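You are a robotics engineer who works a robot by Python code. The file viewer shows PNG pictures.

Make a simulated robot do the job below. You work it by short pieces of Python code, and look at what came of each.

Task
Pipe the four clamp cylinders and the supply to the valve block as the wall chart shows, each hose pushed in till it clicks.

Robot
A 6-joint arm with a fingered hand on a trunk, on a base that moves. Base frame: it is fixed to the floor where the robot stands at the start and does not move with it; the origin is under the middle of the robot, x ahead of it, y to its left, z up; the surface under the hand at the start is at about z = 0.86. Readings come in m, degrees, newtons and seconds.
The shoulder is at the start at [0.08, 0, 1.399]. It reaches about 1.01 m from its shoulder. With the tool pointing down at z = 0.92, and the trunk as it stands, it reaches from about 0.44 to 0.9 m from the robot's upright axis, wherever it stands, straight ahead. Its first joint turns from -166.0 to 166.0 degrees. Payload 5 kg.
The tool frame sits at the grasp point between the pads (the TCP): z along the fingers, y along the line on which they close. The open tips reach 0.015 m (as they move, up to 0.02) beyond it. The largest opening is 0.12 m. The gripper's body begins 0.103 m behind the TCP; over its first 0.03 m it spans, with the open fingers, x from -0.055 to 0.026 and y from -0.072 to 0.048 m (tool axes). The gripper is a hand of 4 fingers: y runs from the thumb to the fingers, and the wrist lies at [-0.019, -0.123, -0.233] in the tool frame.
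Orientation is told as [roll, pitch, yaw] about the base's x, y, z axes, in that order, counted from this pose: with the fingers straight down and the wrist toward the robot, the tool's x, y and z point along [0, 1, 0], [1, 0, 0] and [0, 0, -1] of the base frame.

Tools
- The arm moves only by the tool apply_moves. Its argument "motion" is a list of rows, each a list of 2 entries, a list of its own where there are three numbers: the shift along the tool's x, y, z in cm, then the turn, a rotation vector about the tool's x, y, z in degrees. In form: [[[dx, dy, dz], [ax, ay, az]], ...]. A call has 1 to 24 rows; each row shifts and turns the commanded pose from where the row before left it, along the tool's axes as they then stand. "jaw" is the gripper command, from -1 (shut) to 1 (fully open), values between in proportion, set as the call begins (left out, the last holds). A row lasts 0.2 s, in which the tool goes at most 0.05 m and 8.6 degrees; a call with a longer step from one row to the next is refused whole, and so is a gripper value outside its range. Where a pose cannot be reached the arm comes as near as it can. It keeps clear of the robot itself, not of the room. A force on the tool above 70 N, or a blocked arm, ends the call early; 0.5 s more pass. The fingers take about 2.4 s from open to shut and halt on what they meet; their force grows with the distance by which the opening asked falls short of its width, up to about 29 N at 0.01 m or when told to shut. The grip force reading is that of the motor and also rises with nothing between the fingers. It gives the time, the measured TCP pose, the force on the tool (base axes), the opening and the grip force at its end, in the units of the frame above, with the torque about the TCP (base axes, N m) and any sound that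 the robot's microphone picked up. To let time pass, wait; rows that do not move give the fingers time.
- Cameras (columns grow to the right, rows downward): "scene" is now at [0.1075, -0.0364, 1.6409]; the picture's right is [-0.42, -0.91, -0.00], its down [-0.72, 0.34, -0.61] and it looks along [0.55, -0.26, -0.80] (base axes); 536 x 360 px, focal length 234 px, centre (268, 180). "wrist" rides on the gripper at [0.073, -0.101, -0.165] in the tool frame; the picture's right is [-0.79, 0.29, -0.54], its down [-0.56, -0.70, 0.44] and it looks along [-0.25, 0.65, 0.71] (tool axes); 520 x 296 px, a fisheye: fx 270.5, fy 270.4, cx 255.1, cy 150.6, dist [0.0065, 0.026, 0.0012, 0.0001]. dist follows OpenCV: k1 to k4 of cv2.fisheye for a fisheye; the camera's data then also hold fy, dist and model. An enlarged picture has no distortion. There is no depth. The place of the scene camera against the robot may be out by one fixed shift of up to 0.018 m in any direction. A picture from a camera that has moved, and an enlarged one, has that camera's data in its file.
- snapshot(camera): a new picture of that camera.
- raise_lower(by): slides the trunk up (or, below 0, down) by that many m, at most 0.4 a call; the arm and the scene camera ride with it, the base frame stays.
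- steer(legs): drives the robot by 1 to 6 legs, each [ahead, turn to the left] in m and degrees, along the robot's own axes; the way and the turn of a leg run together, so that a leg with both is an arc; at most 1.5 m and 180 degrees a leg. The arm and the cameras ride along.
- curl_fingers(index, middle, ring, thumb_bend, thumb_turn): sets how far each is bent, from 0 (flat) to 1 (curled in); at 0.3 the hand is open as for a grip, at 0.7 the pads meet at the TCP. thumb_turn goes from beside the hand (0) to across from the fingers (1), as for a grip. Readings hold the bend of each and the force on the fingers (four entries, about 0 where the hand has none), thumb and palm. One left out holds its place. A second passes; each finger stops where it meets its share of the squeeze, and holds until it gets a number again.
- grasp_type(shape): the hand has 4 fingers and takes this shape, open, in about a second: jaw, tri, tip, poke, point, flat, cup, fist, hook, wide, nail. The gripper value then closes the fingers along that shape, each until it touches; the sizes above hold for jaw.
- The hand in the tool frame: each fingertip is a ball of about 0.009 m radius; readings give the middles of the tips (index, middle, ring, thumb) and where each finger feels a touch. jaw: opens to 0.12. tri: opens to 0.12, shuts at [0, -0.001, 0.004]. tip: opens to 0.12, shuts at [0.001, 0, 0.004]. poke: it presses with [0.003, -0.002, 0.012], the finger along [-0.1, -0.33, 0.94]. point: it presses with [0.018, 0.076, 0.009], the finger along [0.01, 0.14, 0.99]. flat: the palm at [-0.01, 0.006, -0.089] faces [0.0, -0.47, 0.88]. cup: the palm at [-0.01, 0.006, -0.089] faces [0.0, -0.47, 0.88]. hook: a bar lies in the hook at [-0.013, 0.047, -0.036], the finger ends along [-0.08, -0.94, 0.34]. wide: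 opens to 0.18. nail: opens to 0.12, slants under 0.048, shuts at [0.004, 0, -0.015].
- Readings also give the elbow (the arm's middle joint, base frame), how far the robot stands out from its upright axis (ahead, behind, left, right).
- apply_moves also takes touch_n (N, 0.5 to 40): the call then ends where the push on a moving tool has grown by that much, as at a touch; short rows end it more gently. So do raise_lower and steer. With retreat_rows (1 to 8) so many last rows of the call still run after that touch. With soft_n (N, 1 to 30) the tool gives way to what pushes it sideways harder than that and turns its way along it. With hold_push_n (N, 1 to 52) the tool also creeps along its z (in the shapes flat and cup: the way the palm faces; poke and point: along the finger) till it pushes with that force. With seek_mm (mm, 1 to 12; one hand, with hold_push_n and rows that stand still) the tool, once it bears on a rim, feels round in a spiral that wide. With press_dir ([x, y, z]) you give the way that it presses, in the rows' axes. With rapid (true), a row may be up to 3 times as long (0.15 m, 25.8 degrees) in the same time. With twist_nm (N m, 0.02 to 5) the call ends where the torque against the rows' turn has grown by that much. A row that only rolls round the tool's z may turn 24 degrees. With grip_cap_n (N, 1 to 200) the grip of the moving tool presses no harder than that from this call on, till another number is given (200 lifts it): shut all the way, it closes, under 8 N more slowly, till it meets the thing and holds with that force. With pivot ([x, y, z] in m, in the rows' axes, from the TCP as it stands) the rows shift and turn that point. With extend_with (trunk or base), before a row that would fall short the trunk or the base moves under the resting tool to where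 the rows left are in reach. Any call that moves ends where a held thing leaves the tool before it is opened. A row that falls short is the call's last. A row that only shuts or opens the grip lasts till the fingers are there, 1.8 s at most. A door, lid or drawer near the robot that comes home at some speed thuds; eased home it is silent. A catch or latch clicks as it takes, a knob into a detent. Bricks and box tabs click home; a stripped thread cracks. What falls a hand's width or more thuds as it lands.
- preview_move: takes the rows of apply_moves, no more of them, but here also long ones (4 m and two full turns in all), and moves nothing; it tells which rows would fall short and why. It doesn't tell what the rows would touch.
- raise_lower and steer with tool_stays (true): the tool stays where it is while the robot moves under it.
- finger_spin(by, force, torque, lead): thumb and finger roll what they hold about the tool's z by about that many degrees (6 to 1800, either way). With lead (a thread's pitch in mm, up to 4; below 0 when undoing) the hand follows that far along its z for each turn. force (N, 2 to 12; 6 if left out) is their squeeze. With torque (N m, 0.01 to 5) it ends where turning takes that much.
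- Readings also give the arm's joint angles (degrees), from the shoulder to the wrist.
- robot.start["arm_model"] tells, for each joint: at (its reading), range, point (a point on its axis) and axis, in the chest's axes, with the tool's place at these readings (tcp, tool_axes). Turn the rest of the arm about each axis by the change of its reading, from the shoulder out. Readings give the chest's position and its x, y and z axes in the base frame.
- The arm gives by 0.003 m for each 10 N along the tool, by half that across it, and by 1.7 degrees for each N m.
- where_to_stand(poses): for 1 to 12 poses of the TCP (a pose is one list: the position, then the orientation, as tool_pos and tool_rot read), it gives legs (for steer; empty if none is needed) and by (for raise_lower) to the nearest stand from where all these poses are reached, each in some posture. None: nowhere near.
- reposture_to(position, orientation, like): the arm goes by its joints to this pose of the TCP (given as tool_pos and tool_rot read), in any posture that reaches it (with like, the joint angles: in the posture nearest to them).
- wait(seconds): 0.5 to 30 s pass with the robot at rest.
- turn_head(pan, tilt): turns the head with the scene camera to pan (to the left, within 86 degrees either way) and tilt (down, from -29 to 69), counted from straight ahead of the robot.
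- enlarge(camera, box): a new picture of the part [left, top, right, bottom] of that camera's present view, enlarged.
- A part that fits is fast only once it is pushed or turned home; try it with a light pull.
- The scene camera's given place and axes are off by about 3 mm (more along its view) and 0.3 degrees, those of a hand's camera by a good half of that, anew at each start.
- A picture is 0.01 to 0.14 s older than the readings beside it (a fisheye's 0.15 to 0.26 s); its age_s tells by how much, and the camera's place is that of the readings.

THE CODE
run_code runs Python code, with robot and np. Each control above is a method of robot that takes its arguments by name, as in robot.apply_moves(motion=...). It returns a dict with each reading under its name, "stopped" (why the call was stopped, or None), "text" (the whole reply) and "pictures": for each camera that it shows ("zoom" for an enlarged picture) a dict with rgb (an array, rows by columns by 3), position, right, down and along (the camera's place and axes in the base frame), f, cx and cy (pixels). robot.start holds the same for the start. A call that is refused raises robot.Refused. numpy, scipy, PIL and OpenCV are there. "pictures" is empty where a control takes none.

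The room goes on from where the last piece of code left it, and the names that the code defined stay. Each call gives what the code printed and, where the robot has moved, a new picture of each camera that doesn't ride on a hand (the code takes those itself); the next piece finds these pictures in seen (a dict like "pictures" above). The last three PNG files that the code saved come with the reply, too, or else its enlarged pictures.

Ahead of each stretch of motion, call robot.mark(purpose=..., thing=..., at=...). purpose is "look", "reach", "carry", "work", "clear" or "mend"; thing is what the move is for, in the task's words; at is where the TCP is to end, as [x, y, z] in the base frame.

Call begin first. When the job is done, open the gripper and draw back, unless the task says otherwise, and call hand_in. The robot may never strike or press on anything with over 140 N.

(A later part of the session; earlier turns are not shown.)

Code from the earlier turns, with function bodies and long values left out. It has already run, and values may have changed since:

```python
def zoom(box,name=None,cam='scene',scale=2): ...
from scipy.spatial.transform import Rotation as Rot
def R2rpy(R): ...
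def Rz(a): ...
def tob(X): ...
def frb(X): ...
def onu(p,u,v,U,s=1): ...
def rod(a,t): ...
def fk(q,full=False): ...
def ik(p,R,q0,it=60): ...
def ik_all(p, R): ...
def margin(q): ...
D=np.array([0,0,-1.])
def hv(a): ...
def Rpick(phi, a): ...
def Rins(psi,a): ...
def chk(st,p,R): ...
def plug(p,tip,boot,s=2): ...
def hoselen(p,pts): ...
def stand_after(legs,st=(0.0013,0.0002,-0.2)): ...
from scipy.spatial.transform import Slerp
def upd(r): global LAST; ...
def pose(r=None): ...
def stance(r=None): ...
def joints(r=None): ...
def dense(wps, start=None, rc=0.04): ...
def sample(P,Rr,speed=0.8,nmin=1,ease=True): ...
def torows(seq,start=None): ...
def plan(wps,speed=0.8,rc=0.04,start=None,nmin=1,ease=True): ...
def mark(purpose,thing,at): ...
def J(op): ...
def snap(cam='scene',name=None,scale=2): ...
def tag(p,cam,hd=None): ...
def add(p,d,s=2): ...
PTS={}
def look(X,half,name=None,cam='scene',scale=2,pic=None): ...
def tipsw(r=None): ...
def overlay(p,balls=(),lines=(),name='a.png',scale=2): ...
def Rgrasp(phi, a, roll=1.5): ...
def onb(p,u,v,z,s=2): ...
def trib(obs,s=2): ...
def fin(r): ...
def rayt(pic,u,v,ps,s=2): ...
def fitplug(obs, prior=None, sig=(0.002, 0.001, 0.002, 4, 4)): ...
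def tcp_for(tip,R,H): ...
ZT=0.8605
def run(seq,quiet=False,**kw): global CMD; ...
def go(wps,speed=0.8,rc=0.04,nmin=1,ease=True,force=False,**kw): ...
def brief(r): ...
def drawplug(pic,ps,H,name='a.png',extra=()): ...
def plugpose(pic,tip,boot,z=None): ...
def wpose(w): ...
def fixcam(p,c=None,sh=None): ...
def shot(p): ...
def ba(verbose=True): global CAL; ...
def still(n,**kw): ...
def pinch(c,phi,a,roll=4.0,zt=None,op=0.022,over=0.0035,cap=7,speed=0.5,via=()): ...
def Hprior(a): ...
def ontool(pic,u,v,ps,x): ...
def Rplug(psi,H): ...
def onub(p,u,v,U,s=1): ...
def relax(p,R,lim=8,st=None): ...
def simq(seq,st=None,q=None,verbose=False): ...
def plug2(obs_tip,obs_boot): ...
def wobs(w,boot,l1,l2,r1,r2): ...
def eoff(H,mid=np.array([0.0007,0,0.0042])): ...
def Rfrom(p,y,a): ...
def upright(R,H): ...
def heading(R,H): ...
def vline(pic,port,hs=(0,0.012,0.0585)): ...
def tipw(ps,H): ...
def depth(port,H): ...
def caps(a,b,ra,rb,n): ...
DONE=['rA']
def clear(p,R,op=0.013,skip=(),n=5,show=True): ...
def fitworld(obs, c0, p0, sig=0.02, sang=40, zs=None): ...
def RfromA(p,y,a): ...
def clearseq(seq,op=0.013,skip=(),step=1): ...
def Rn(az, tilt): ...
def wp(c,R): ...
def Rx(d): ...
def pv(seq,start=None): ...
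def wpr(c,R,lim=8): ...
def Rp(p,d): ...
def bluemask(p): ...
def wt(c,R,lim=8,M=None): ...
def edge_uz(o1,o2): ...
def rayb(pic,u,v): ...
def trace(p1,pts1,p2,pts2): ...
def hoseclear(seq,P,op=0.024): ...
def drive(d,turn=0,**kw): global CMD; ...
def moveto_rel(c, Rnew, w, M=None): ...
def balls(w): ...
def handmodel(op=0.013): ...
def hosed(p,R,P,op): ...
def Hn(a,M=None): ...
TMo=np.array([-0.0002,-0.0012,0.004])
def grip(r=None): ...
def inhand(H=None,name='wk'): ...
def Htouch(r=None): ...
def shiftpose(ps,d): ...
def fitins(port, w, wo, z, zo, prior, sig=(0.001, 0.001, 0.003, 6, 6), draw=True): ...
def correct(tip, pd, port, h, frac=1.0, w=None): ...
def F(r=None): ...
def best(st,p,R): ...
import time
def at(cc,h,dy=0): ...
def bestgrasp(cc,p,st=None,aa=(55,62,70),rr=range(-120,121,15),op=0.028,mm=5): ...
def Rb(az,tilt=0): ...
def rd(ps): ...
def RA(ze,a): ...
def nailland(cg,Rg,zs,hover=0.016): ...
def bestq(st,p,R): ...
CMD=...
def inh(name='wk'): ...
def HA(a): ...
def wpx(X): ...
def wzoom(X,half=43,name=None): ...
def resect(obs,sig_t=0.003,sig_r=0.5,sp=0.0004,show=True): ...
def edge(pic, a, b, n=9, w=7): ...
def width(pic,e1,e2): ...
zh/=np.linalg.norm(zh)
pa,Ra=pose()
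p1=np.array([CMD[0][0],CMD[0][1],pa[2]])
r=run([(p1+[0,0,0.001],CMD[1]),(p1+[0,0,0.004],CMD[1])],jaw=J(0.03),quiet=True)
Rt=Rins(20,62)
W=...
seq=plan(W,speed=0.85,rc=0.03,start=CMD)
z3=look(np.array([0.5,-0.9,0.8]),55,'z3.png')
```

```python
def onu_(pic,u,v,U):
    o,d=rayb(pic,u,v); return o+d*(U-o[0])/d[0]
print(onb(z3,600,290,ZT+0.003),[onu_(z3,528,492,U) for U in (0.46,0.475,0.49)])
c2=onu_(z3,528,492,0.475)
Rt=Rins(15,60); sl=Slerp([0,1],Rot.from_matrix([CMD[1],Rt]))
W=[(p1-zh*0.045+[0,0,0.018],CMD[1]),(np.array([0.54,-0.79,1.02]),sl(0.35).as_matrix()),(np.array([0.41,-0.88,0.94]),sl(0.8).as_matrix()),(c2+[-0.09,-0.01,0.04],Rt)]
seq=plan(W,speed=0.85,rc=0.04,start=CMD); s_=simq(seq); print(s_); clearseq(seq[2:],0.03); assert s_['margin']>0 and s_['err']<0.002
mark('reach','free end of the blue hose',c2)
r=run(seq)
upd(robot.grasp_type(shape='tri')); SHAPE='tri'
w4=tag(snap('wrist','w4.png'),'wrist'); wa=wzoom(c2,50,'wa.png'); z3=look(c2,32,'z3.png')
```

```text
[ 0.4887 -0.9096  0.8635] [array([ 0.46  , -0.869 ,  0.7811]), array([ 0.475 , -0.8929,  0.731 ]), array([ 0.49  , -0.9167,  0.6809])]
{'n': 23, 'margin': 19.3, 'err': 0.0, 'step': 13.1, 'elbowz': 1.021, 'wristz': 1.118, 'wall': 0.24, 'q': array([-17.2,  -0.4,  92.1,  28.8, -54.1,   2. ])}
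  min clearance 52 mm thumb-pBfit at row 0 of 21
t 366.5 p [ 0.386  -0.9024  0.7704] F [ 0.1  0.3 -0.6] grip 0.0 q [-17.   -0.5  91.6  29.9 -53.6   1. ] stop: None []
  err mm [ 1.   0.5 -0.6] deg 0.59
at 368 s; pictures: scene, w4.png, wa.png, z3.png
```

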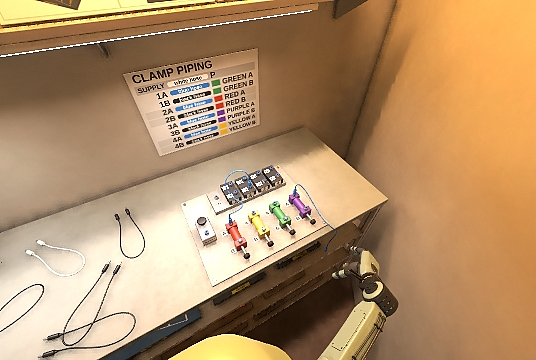

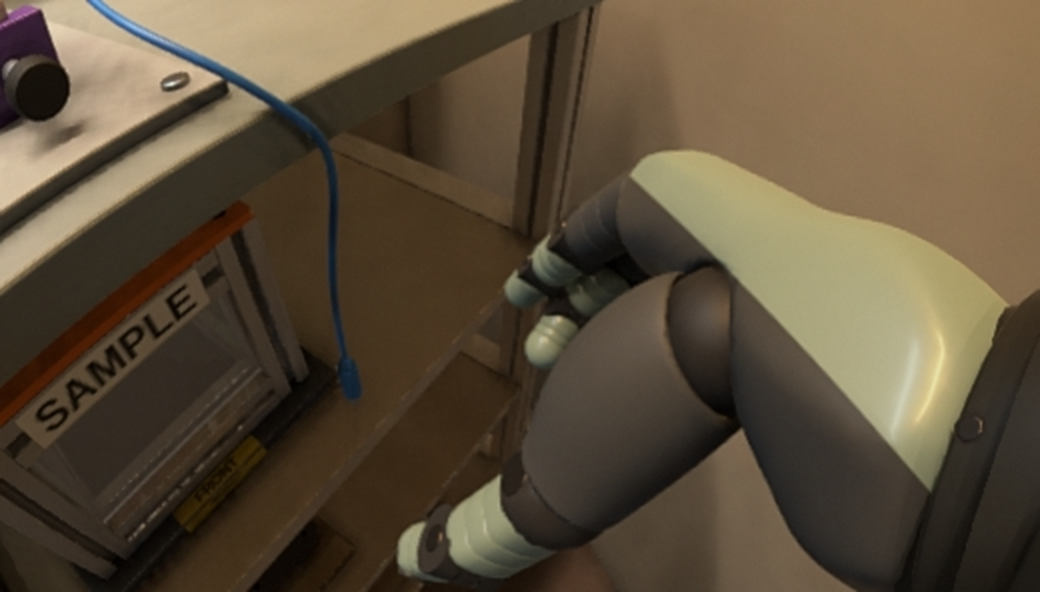

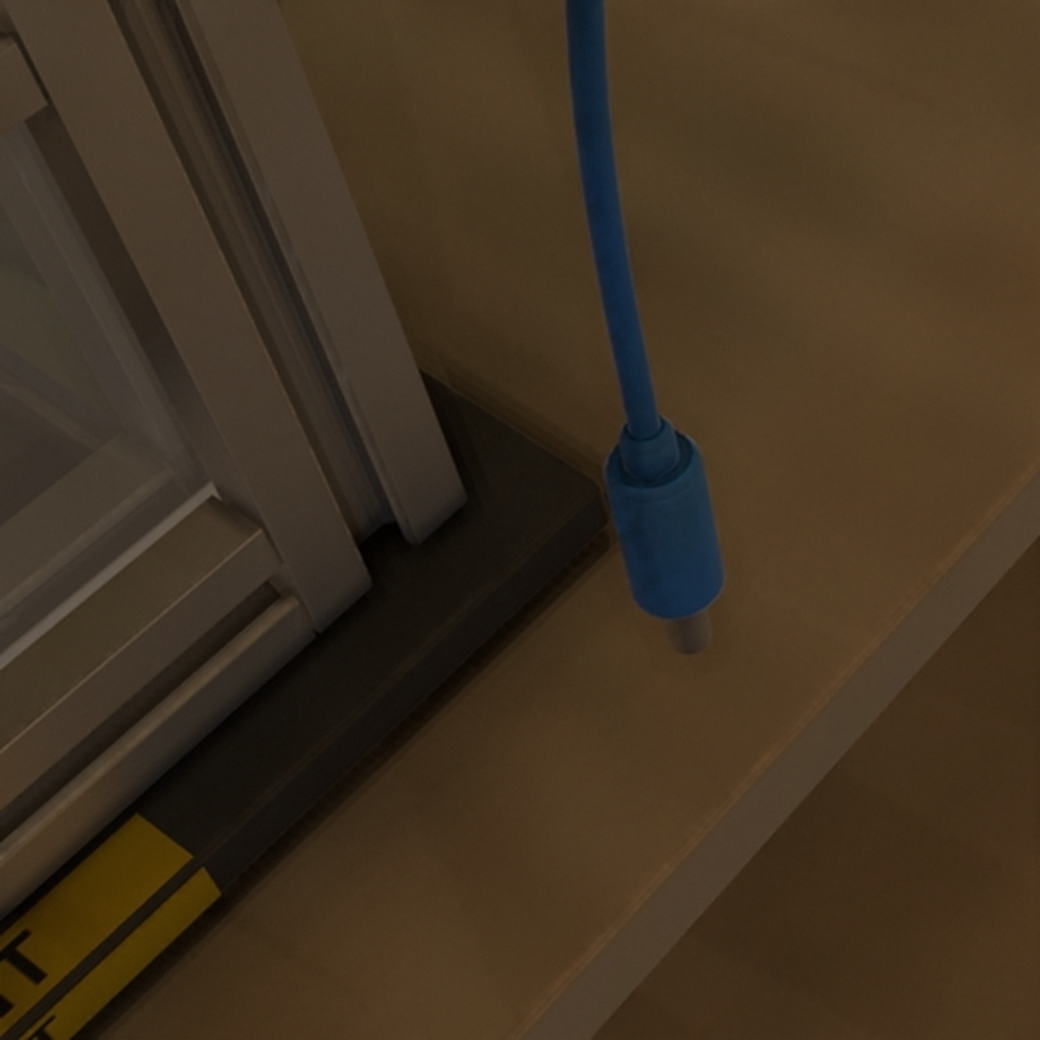

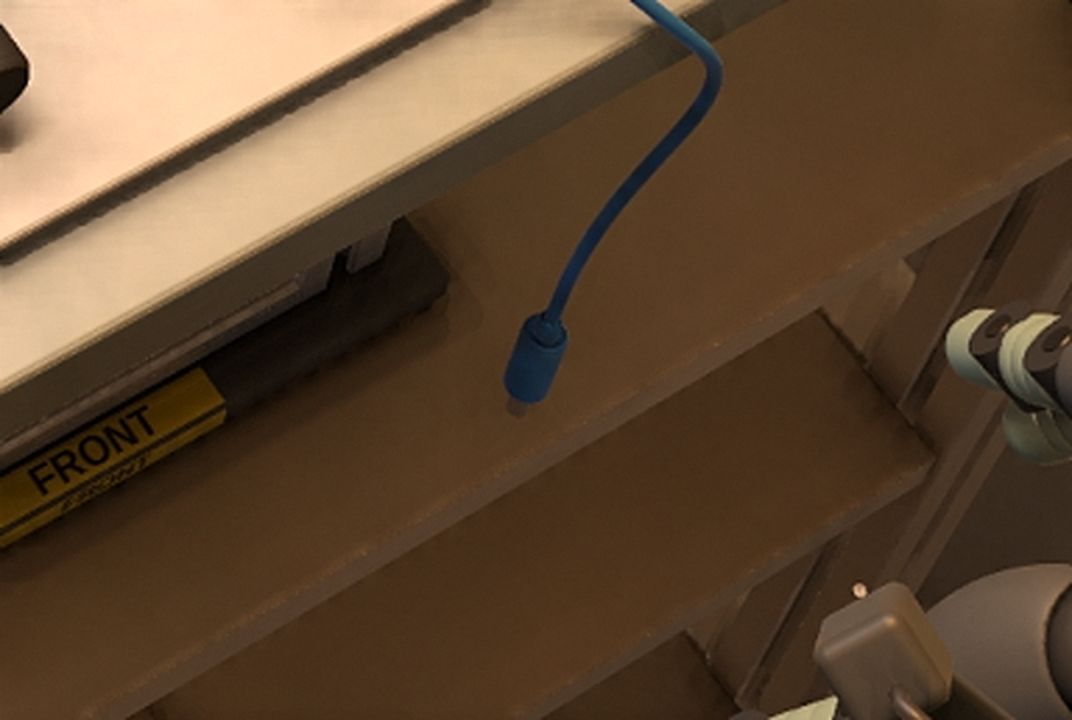

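```python
c,p=fitworld([(wa,'pt',645,428,0.0),(wa,'pt',692,642,0.0465),(wa,'sil',609,485,0.0061),(wa,'sil',631,590,0.0061),(wa,'sil',703,465,0.0061),(wa,'sil',722,565,0.0061),(z3,'pt',551,315,0.0),(z3,'pt',516,410,0.0465),(z3,'sil',519,335,0.0061),(z3,'sil',504,380,0.0061),(z3,'sil',567,345,0.0061),(z3,'sil',547,390,0.0061)],c2,D,sig=0.03)
for hd in (-10,0,10,20):
  for a in (62,68):
    R=Rfrom(p,hv(hd-90),a); q=(c-p*0.002-R@TMo,R); print(hd,a,best(stance(),*q),'%.0f %s %s'%((lambda d:(d[0]*1000,d[1],d[2]))(clear(*q,0.028,show=False))))
```

```text
C [ 0.493  -0.9169  0.6808] p [-0.0382  0.0697 -0.9968] az 118.7 el -85.4 sd mm [1.4 1.4 2.8] deg [0.4 0.4] maxres 1.8
-10 62 (66, array([-41.,  10.,  68., -18., -40.,  69.])) -1 cam plate
-10 68 (65, array([-43.,  12.,  67., -22., -47.,  69.])) -6 cam plate
0 62 (66, array([-37.,  10.,  68.,  -4., -37.,  47.])) 4 cam table
0 68 (66, array([-39.,  12.,  68., -10., -43.,  50.])) -1 cam plate
10 62 (63, array([-33.,  12.,  65.,  12., -38.,  25.])) 14 cam table
10 68 (64, array([-36.,  13.,  66.,   3., -41.,  30.])) 4 cam table
20 62 (59, array([-30.,  14.,  61.,  26., -41.,   4.])) 29 cam table
20 68 (61, array([-32.,  15.,  63.,  16., -42.,  11.])) 13 cam table
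at 368 s; pictures: none, as the robot has not moved
```

```python
hd=12; Rg=Rfrom(p,hv(hd-90),60); e=np.cross(Rg[:,1],p)*-1; print('e',e)
cg=c-p*0.002
def wm(cc,R): return (np.array(cc)-R@TMo,R)
seq=plan([wm(cg-e*0.06+[0,0,0.012],Rg),wm(cg-e*0.022,Rg)],speed=0.35,rc=0.02,start=CMD,nmin=9); print(simq(seq)); clearseq(seq,0.06)
r=run(seq+[seq[-1]],jaw=J(0.028)); grip(r)
w4=tag(snap('wrist'),'wrist'); wa=wzoom(c,45,'wa.png'); z3=look(c,32,'z3.png')
```

```text
e [-0.9779 -0.2079  0.0229]
{'n': 14, 'margin': 55.5, 'err': 0.0, 'step': 4.3, 'elbowz': 9.0, 'wristz': 0.961, 'wall': 0.243, 'q': array([-34.1,  13.2,  62.4,  16.3, -35.7,  21.7])}
  min clearance -9 mm palm-table at row 10 of 14
t 373.2 p [ 0.5144 -0.9145  0.6838] F [ 0.4  0.2 -0.6] grip 0.1 q [-34.   13.4  61.6  17.7 -34.8  20.5] stop: None []
  err mm [ 1.2 -0.2 -2. ] deg 0.47
  t 373.2 open 28.5 ff 0.0 0.1 0.0 palm 0.0 grip 0.1 | [11.7 22.1  5.1] | [-12.1  23.2   5. ] | [ -0.5 -23.5   3.3]  []
at 374 s; pictures: scene, wa.png, z3.png
```

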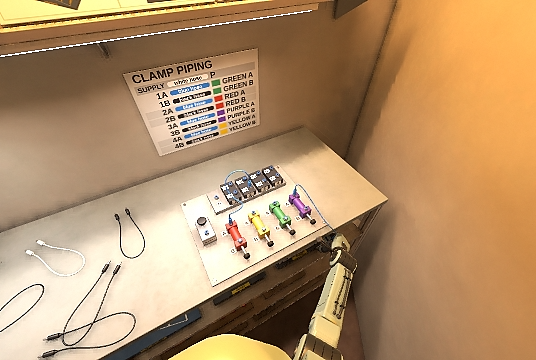

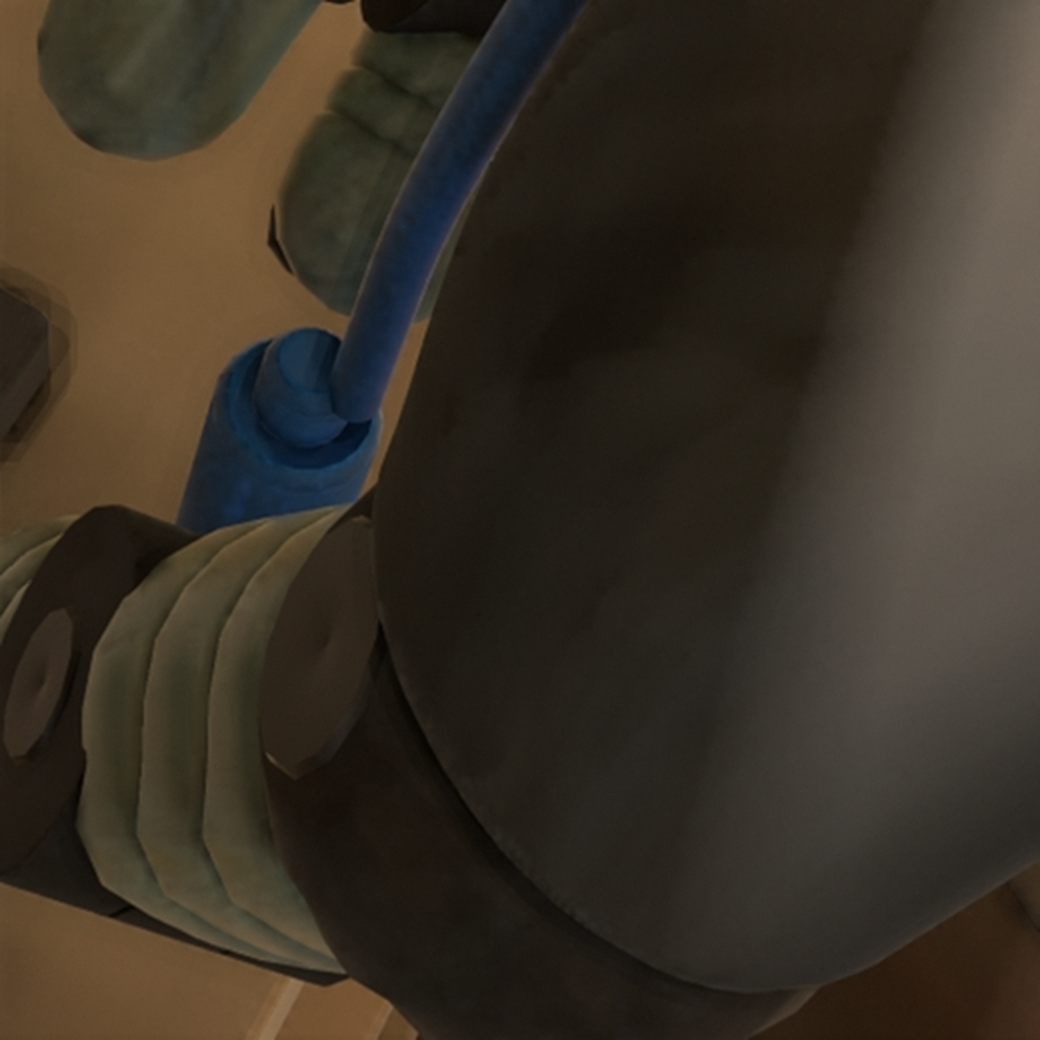

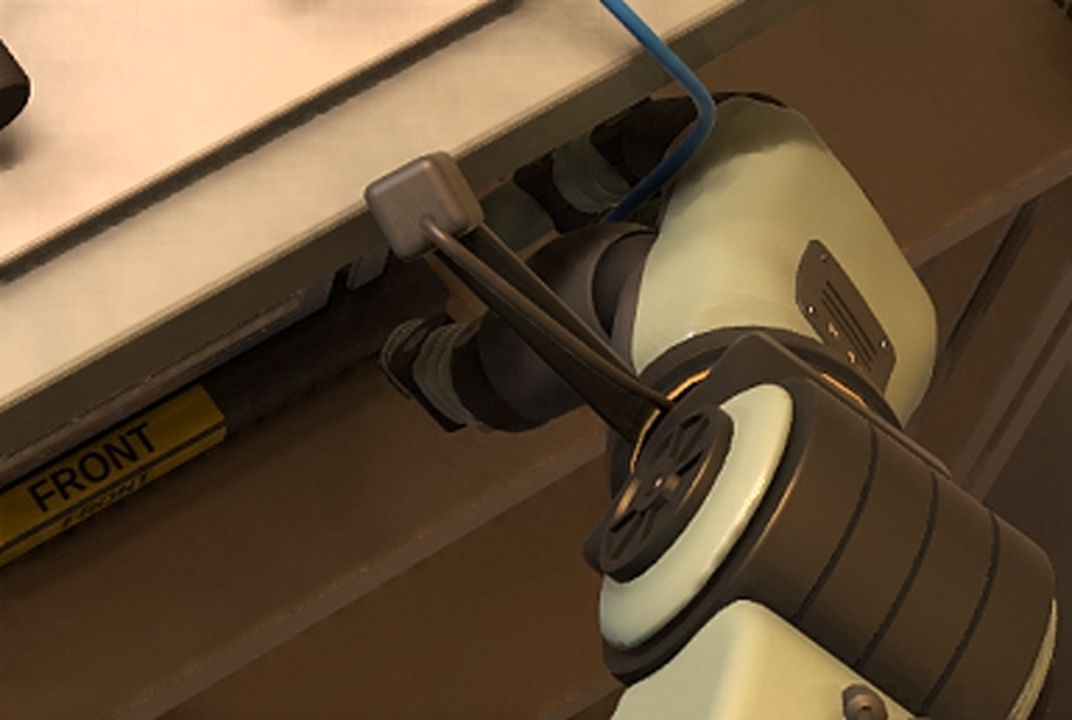

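```python
e=-e
mark('mend','free end of the blue hose',cg)
seq=plan([wm(cg-e*0.024,Rg)],speed=0.35,start=CMD); print(simq(seq)); clearseq(seq,0.028)
r=run(seq+[seq[-1]]); grip(r)
time.sleep(1.0)
w4=tag(snap('wrist','w4.png'),'wrist'); wa=wzoom(c,45,'wa.png'); z3b=look(c,32,'z3.png')
```

```text
{'n': 5, 'margin': 61.2, 'err': 0.0, 'step': 2.5, 'elbowz': 9.0, 'wristz': 0.891, 'wall': 0.27, 'q': array([-28.3,  10.7,  66.3,  21.4, -38.8,  13.6])}
  min clearance 9 mm cam-table at row 0 of 5
t 375.1 p [ 0.4693 -0.923   0.685 ] F [-0.   0.3  0.4] grip 0.1 q [-28.3  10.9  65.2  22.7 -37.8  12.5] stop: None []
  err mm [ 1.1  0.9 -1.9] deg 0.65
  t 375.1 open 28.5 ff 0.1 0.0 0.0 palm 0.0 grip 0.1 | [11.7 22.1  5.1] | [-12.1  23.2   5. ] | [ -0.5 -23.5   3.3]  []
at 375 s; pictures: scene, w4.png, wa.png, z3.png
```

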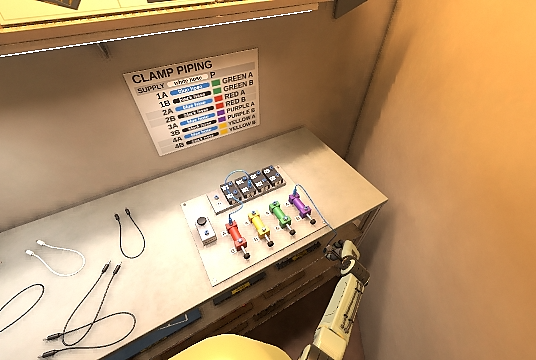

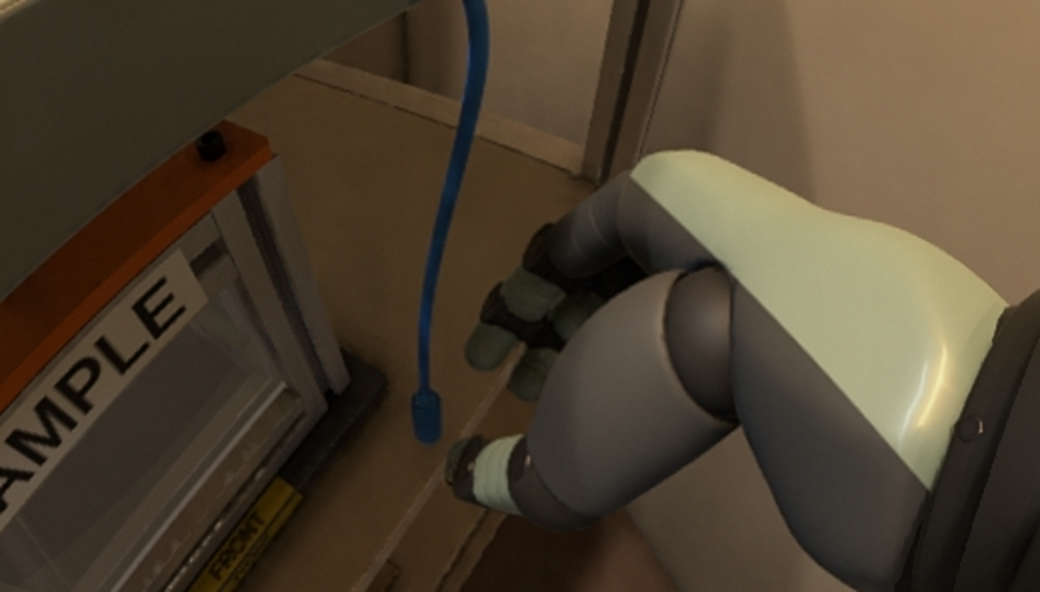

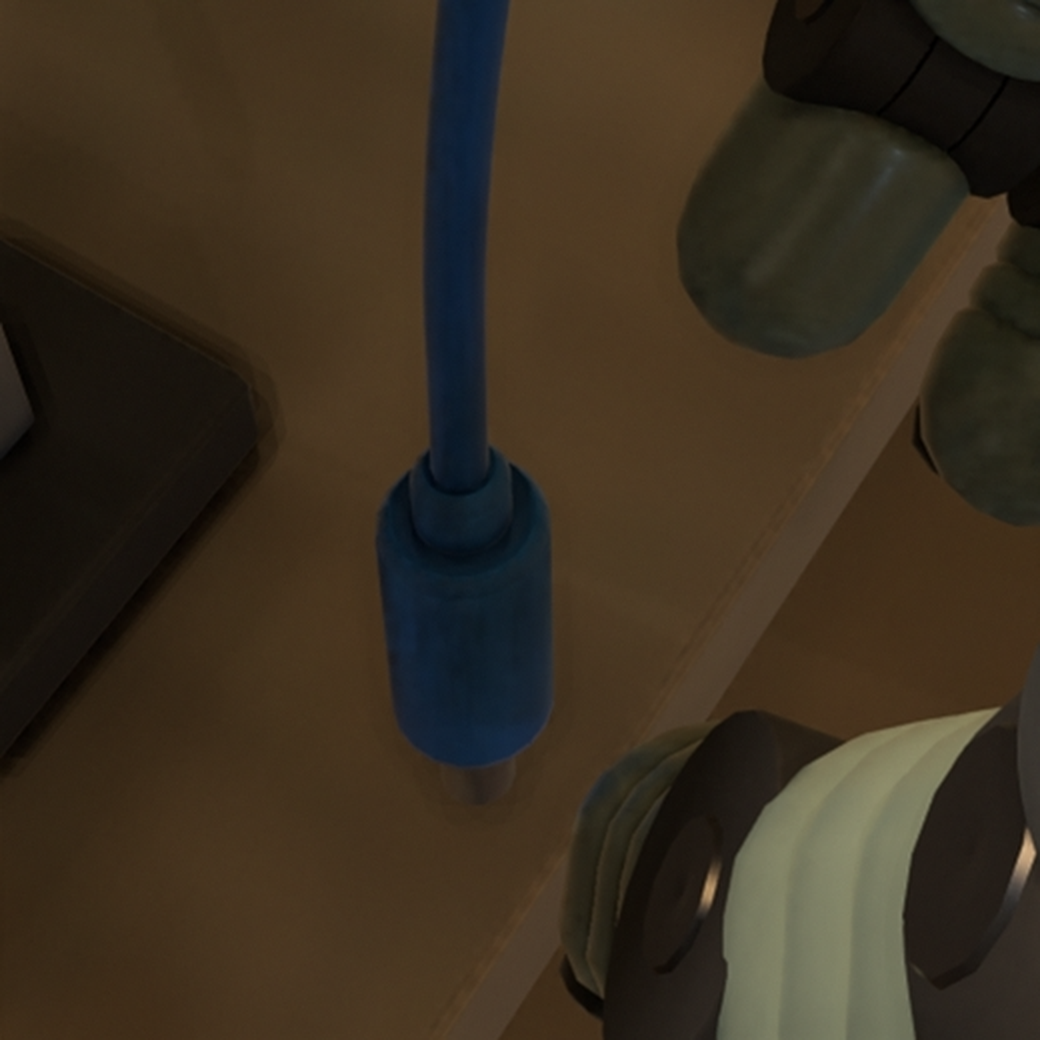

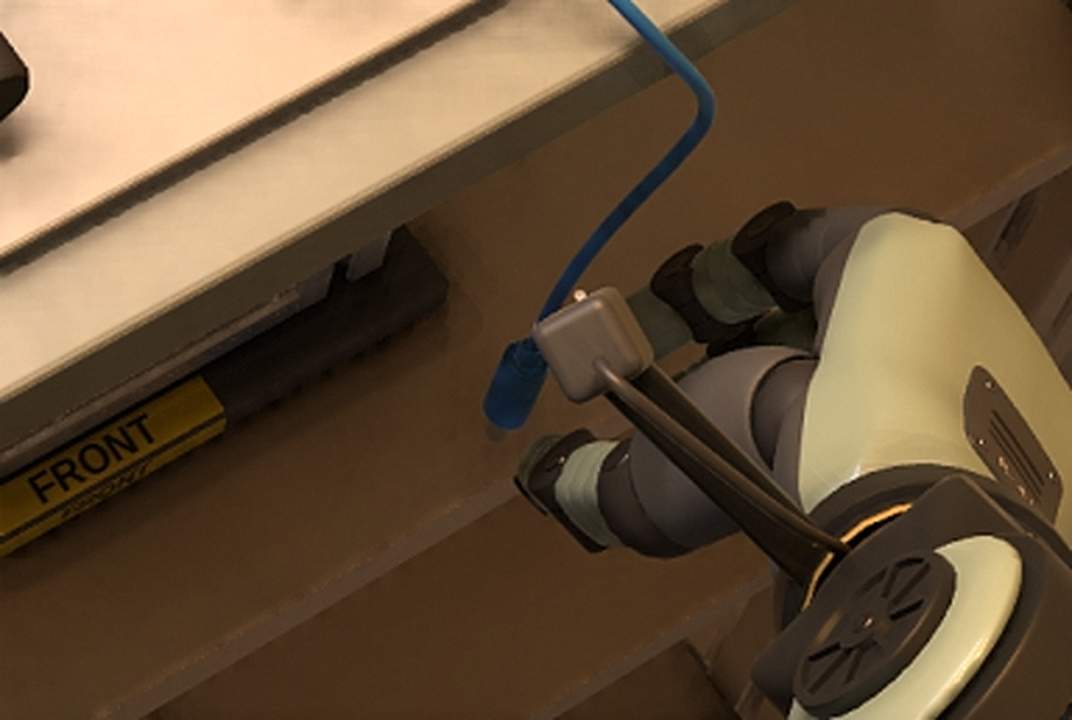

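```python
c,p=fitworld([(wa,'pt',460,474,0.0),(wa,'pt',473,702,0.032),(wa,'pt',480,787,0.0465),(wa,'sil',378,548,0.0061),(wa,'sil',391,690,0.0061),(wa,'sil',551,535,0.0061),(wa,'sil',553,690,0.0061),(z3b,'pt',496,434,0.0465),(z3b,'sil',503,354,0.0061),(z3b,'sil',485,402,0.0061),(z3b,'sil',546,377,0.0061),(z3b,'sil',528,410,0.0061)],c,p,sig=0.02)
def safe(seq,op,minc=0.004,skip=(),mm=1):
    s_=simq(seq); print(s_); d=clearseq(seq,op,skip)
    assert s_['margin']>=mm and s_['err']<0.002 and d>=minc and s_['elbowz']>0.95, 'unsafe path'
cg=c-p*0.002; Rg=Rfrom(p,hv(hd-90),60)
tg=moveto_rel(cg,Rg,wa,TMo); seq=plan([tg],speed=0.25,start=CMD); safe(seq,0.028)
mark('reach','free end of the blue hose',tg[0])
r=run(seq+[seq[-1]]); wb=inhand(name='wb'); overlay(wb,[(c,0.006,'red')]+balls(wb),name='wbo.png')
```

```text
C [ 0.4936 -0.9109  0.6741] p [-0.0196  0.0726 -0.9972] az 105.1 el -85.7 sd mm [1.1 1.4 3. ] deg [0.5 0.4] maxres 2.1
{'n': 2, 'margin': 62.7, 'err': 0.0, 'step': 3.0, 'elbowz': 9.0, 'wristz': 0.889, 'wall': 0.279, 'q': array([-31.2,  11.3,  64.7,  19.6, -36.9,  17.3])}
  min clearance 23 mm cam-table at row 1 of 2
t 376.0 p [ 0.4919 -0.9158  0.6818] F [0.2 0.3 0.2] grip 0.1 q [-31.2  11.6  63.9  20.6 -36.5  16.5] stop: None []
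  err mm [ 2.1 -1.3 -1.5] deg 0.47
at 376 s; pictures: scene, wb.png, wbo.png
```

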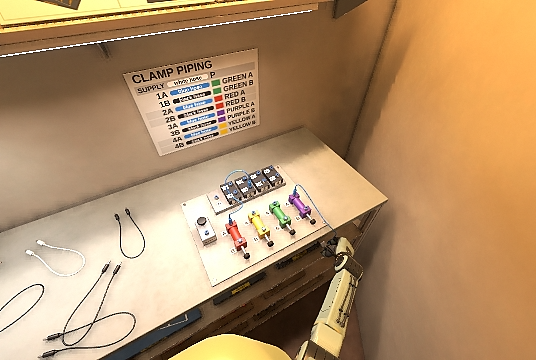

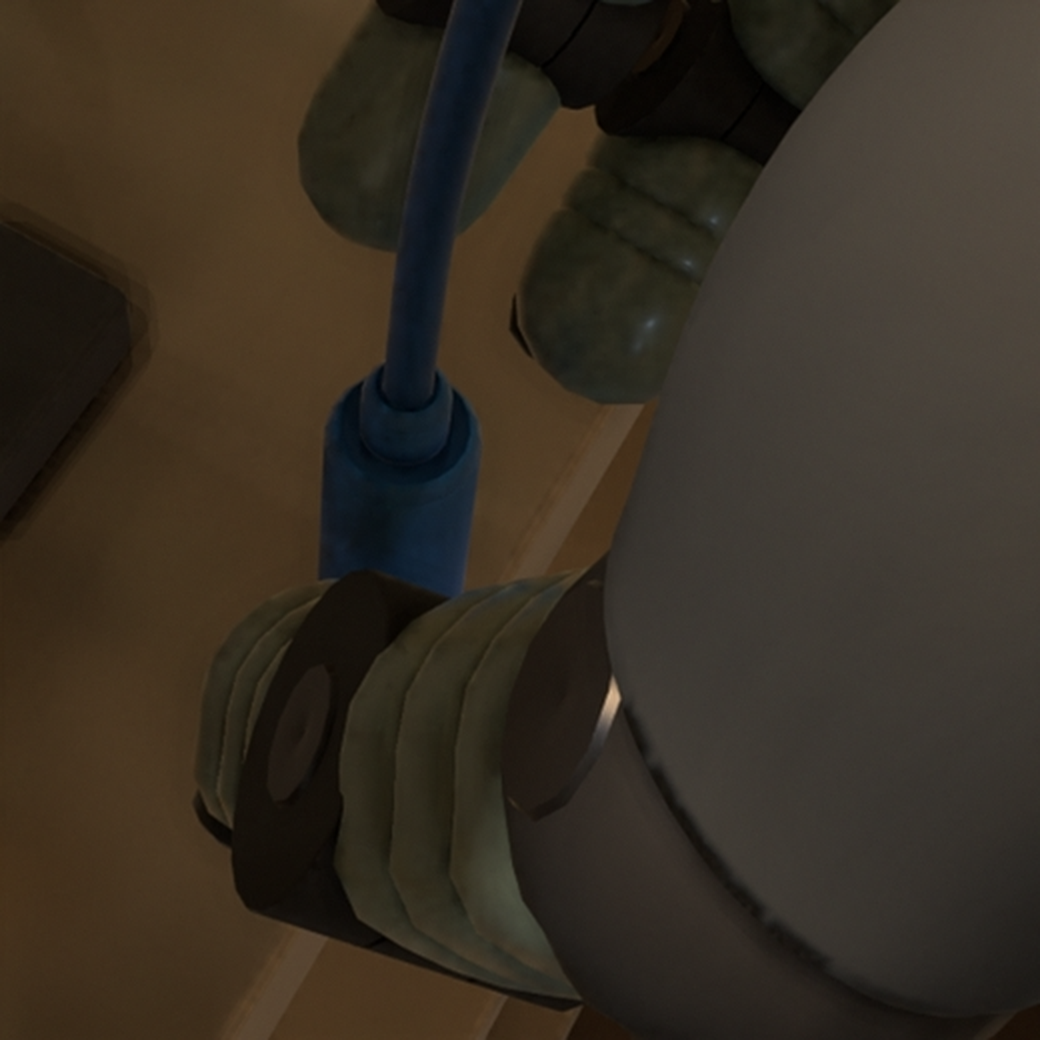

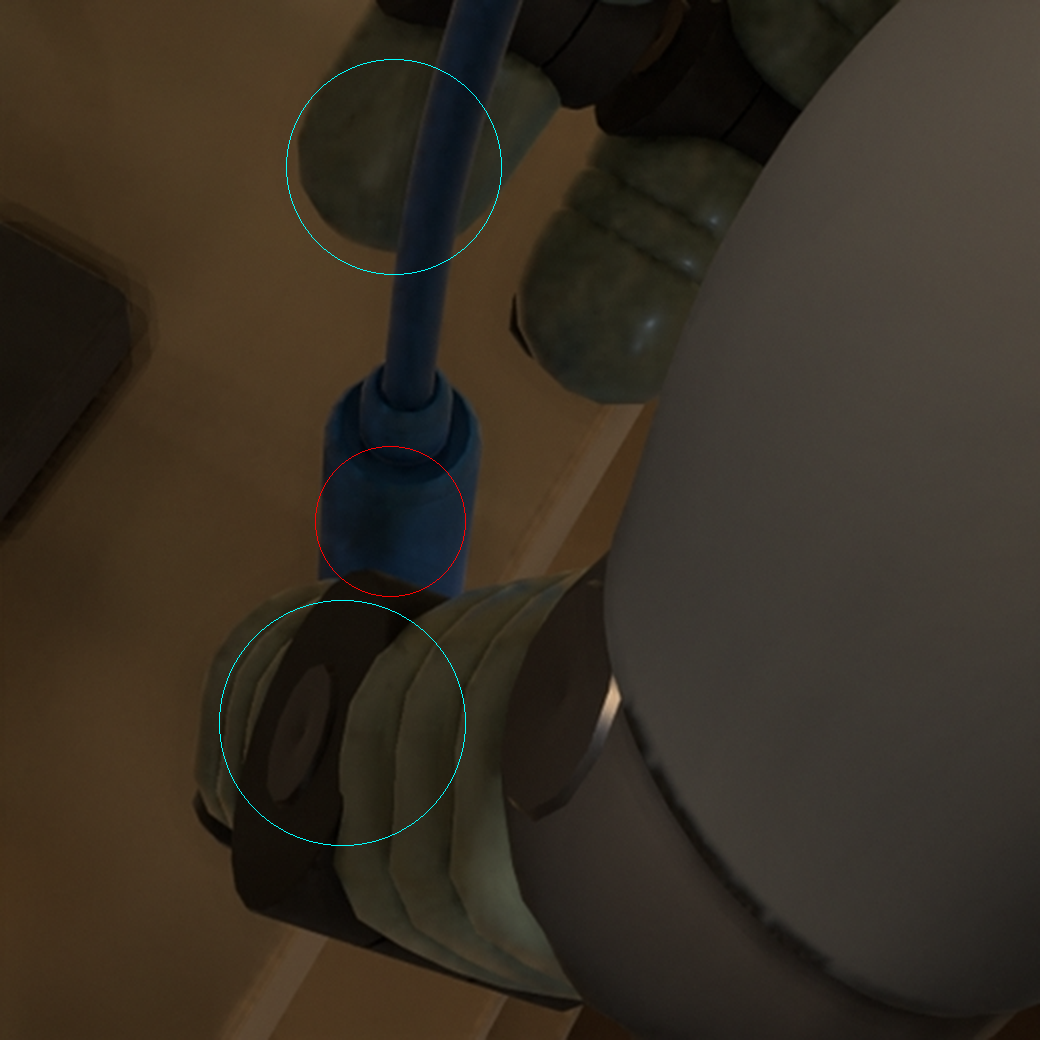

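```python
wp_,E1,E2=width(wb,((324,465),(320,570)),((479,455),(464,580))); ps=wpose(wb); P_,R_=ps
print('dist by size',0.0122/wp_,'model',np.linalg.norm(c-p*0.003-rayb(wb,0,0)[0]))
Hq=fitplug([(wb,ps,'pt',409,388,0.0)]+[(wb,ps,'sil',*q,0.0061) for q in list(E1[::2])+list(E2[::2])],prior=(R_.T@(c-P_),R_.T@p),sig=(0.003,0.003,0.003,1.5,1.5))
d=Hq[0]-Hq[1]*0.002-TMo; print('offset in tool mm',np.round(d*1000,1))
assert np.linalg.norm(d)<0.005
r=run([(CMD[0]+R_@d,CMD[1])],quiet=True)
r=still(3,jaw=-1,grip_cap_n=12); grip(r)
r=still(3); grip(r)
wb=inhand(name='wb')
```

```text
dist by size 0.21831618747711723 model 0.2127442708326345
C [-0.0012 -0.0022  0.0097] a 60.2 yaw 0.2 res [-0.   0.5 -0.  -0.  -0.  -0.1 -0.2  0.1  0.   0.  -0.1 -0.1 -0.1 -0.3 -0.  -0.1  0.  -0.1]
offset in tool mm [-0. -1.  4.]
  t 378.4 open 3.4 ff 4.8 5.9 10.7 palm 0.0 grip 12.2 | [10.9 10.6  5.3] d [-3.7 -4.8 -2.5] | [-11.2   9.9   4.6] d [ 5.2 -3.8  5.3] | [  0.2 -11.4   3.7] d [ 0.1  7.8 -0.3]  []
  t 379.2 open 3.4 ff 5.0 5.9 10.9 palm 0.0 grip 11.9 | [10.9 10.6  5.3] d [-5.7 -4.7 -3.4] | [-11.2   9.9   4.6] d [ 4.  -4.1  4.9] | [  0.2 -11.4   3.7] d [-1.3  7.7  0. ]  []
at 379 s; pictures: scene, wb.png
```

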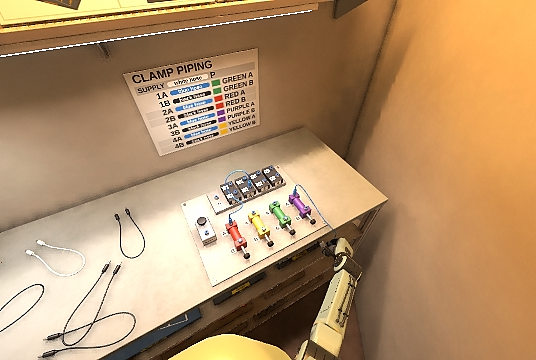

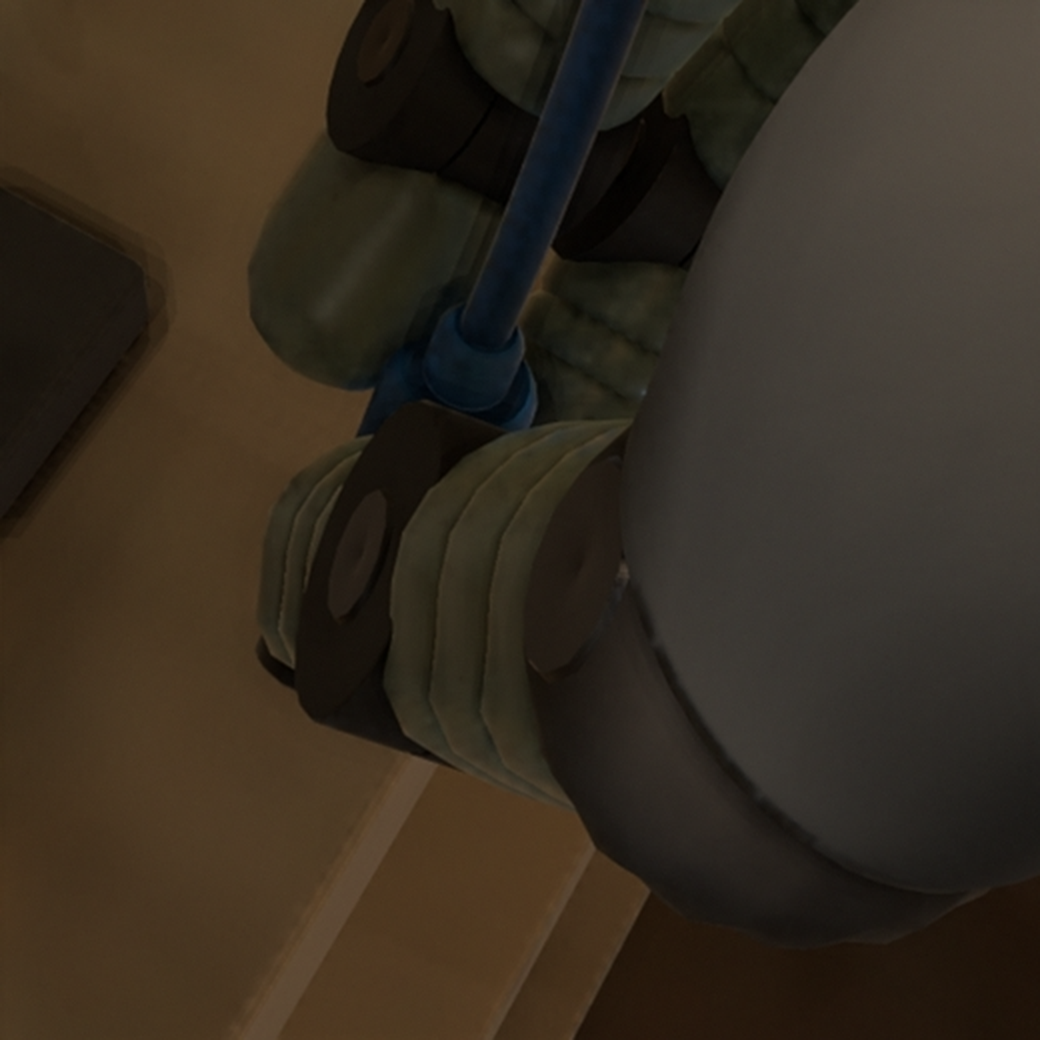

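```python
Ht=Hn(73,TMo+np.array([-0.0006,0,0.002]))
for k in ('3A','4A','1A','1B','4B'):
  print(k)
  for st_ in ((0.124,-0.377,-91,1.399),(0.124,-0.52,-91,1.399),(0.124,-0.52,-91,1.50),(0.17,-0.5,-45,1.399)):
    row=[]
    for hd_ in range(60,221,10):
        R=Rplug(hd_,Ht); b=best(st_,tcp_for(PTS[k]+[0,0,0.005],R,Ht),R); row.append('%4s'%(b[0] if b else '-'))
    print('%28s'%str(st_),''.join(row))
print('%28s'%'',''.join('%4d'%h for h in range(60,221,10)))
```

```text
3A
 (0.124, -0.377, -91, 1.399)   43  42  40  39  29   -   -   -   -   -   -   -   -   -   -   -   -
  (0.124, -0.52, -91, 1.399)   38  37  35  33  31  28  27  27   -   -   -   -   -   -   -   -   -
    (0.124, -0.52, -91, 1.5)   53  52  49  47  44  36   -   -   -   -   -   -   -   -   -   -   -
    (0.17, -0.5, -45, 1.399)   30  28  26  23  19  16  13   9   7   5   5   -   -   -   -   -   -
4A
 (0.124, -0.377, -91, 1.399)   47  46  36   -   -   -   -   -   -   -   -   -   -   -   -   -   -
  (0.124, -0.52, -91, 1.399)   40  39  37  35  33  31  18   -   -   -   -   -   -   -   -   -   -
    (0.124, -0.52, -91, 1.5)   54  53  51  46  32   -   -   -   -   -   -   -   -   -   -   -   -
    (0.17, -0.5, -45, 1.399)   31  29  27  23  20  17  14  12  12   -   -   -   -   -   -   -   -
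1A
 (0.124, -0.377, -91, 1.399)   38  37  36  34  31  29  27  21   -   -   -   -   -   -   -   -   -
  (0.124, -0.52, -91, 1.399)   36  36  35  34  31  29  26  23  22  23   -   -   -   -   -   -   -
    (0.124, -0.52, -91, 1.5)   51  51  50  48  45  42  39  34   -   -   -   -   -   -   -   -   -
    (0.17, -0.5, -45, 1.399)   29  28  26  24  21  17  14  10   6   3   -   -   -   -   -   -   -
1B
 (0.124, -0.377, -91, 1.399)   44  43  42  41  39  29   -   -   -   -   -   -   -   -   -   -   -
  (0.124, -0.52, -91, 1.399)   41  41  41  39  37  36  34  27   -   -   -   -   -   -   -   -   -
    (0.124, -0.52, -91, 1.5)   56  56  55  54  48  36   -   -   -   -   -   -   -   -   -   -   -
    (0.17, -0.5, -45, 1.399)   32  32  30  28  25  22  19  16  13  10   9  13   -   -   -   -   -
4B
 (0.124, -0.377, -91, 1.399)   37  19   -   -   -   -   -   -   -   -   -   -   -   -   -   -   -
  (0.124, -0.52, -91, 1.399)   46  45  44  43  28   -   -   -   -   -   -   -   -   -   -   -   -
    (0.124, -0.52, -91, 1.5)   51  45  34   -   -   -   -   -   -   -   -   -   -   -   -   -   -
    (0.17, -0.5, -45, 1.399)   36  34  32  29  26  24  23   -   -   -   -   -   -   -   -   -   -
                               60  70  80  90 100 110 120 130 140 150 160 170 180 190 200 210 220
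at 379 s; pictures: none, as the robot has not moved
```

```python
port=PTS['3A']; Ri=Rplug(98,Ht); c0=CMD[0]+CMD[1]@TMo
def wr(cc,hd_,a=73,lim=8): return wt(cc,Rins(hd_,a),lim,TMo)
W=[wm(c0+[-0.055,-0.005,0.04],CMD[1]),wr([0.425,-0.935,0.90],16,64),wr([0.47,-0.96,1.04],24,68),wr([0.60,-0.975,1.14],40),wr([0.73,-0.93,1.16],65),wr([0.795,-0.82,1.10],90),(tcp_for(port+[0,-0.003,0.06],Ri,Ht),Ri),(tcp_for(port+[0,0,0.02],Ri,Ht),Ri)]
seq=plan(W,speed=0.7,rc=0.05,start=CMD); safe(seq,0.012)
zp0=look(port+[0,0,0.012],32,'zp0.png')
mark('carry','blue hose to 3A',W[-1][0])
r=run(seq+[seq[-1]]); grip(r)
w4=tag(snap('wrist','w4.png'),'wrist'); z3=look(port+[0,0,0.012],32,'z3.png')
```

```text
{'n': 30, 'margin': 16.8, 'err': 0.0, 'step': 7.1, 'elbowz': 1.198, 'wristz': 1.376, 'wall': 0.234, 'q': array([-54.7,  56.8,  37.8,  37. , -78.4, -41.3])}
  min clearance 32 mm cam-table at row 0 of 30
t 386.5 p [ 0.7952 -0.7745  0.9807] F [ 0.6 -0.3 -1.8] grip 12.0 q [-54.6  56.8  37.9  37.3 -78.5 -41.4] stop: None []
  err mm [-0.8 -0.3  0.2] deg 0.32
  t 386.5 open 2.9 ff 6.2 8.1 11.6 palm 0.0 grip 12.0 | [10.9  9.8  4.8] d [-3.8 -4.  -2.8] | [-11.1   9.6   5.6] d [ 5.3 -3.8  3.5] | [  1.4 -10.7   3.3] d [-1.8  7.4  1.2]  []
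at 387 s; pictures: scene, zp0.png, w4.png, z3.png
```

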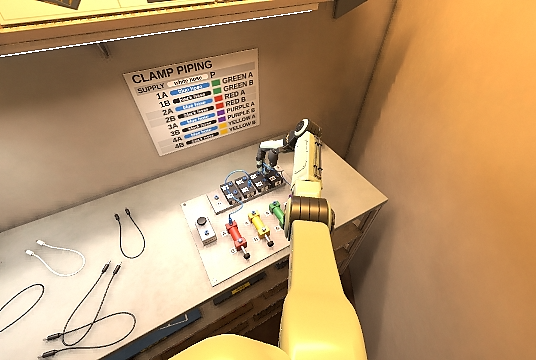

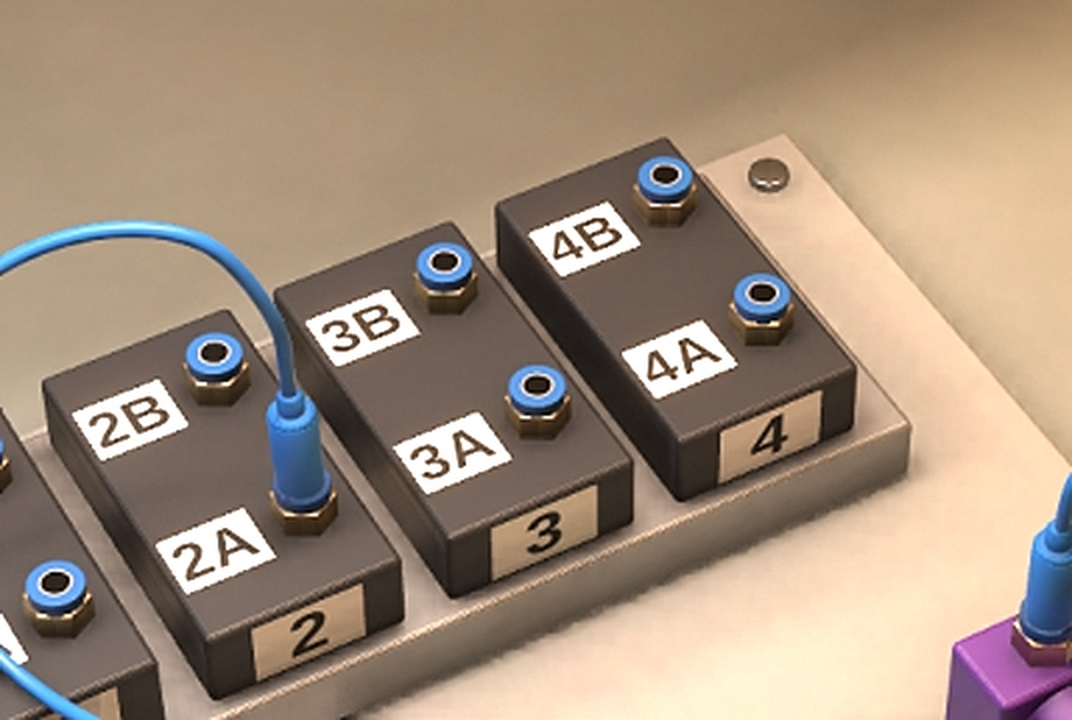

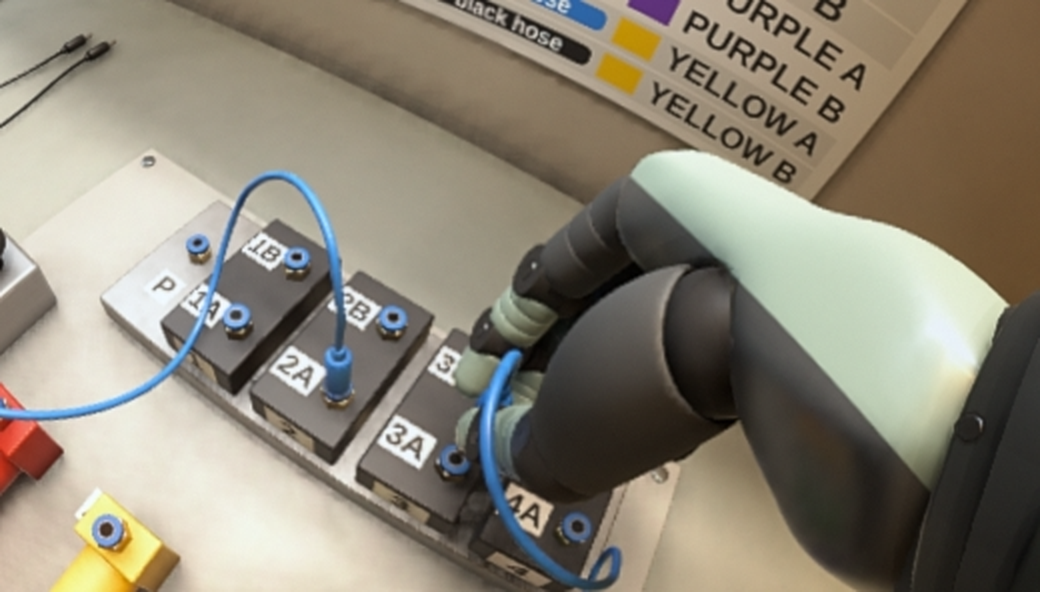

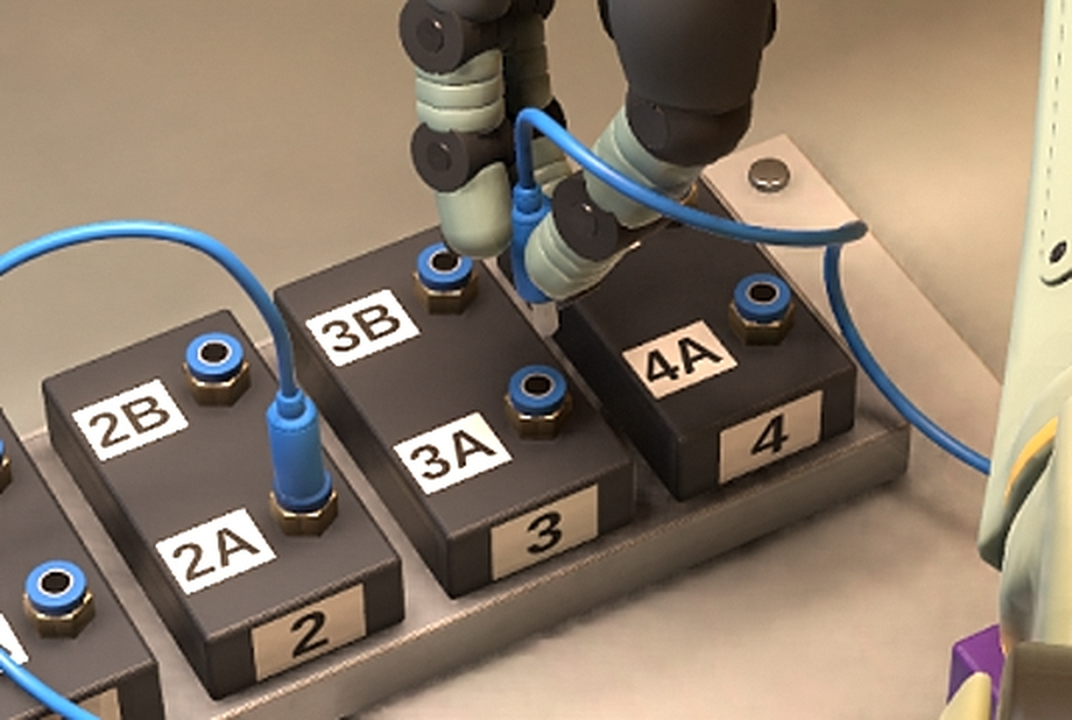

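```python
wa=wzoom(port+[0,0,0.035],45,'wa.png'); wb=tag(zoom([80,100,240,260],'wb.png',cam='wrist'),'wrist'); z4=look(port+[0,0,0.03],16,'z4.png')
```

```text
at 387 s; pictures: wa.png, wb.png, z4.png
```

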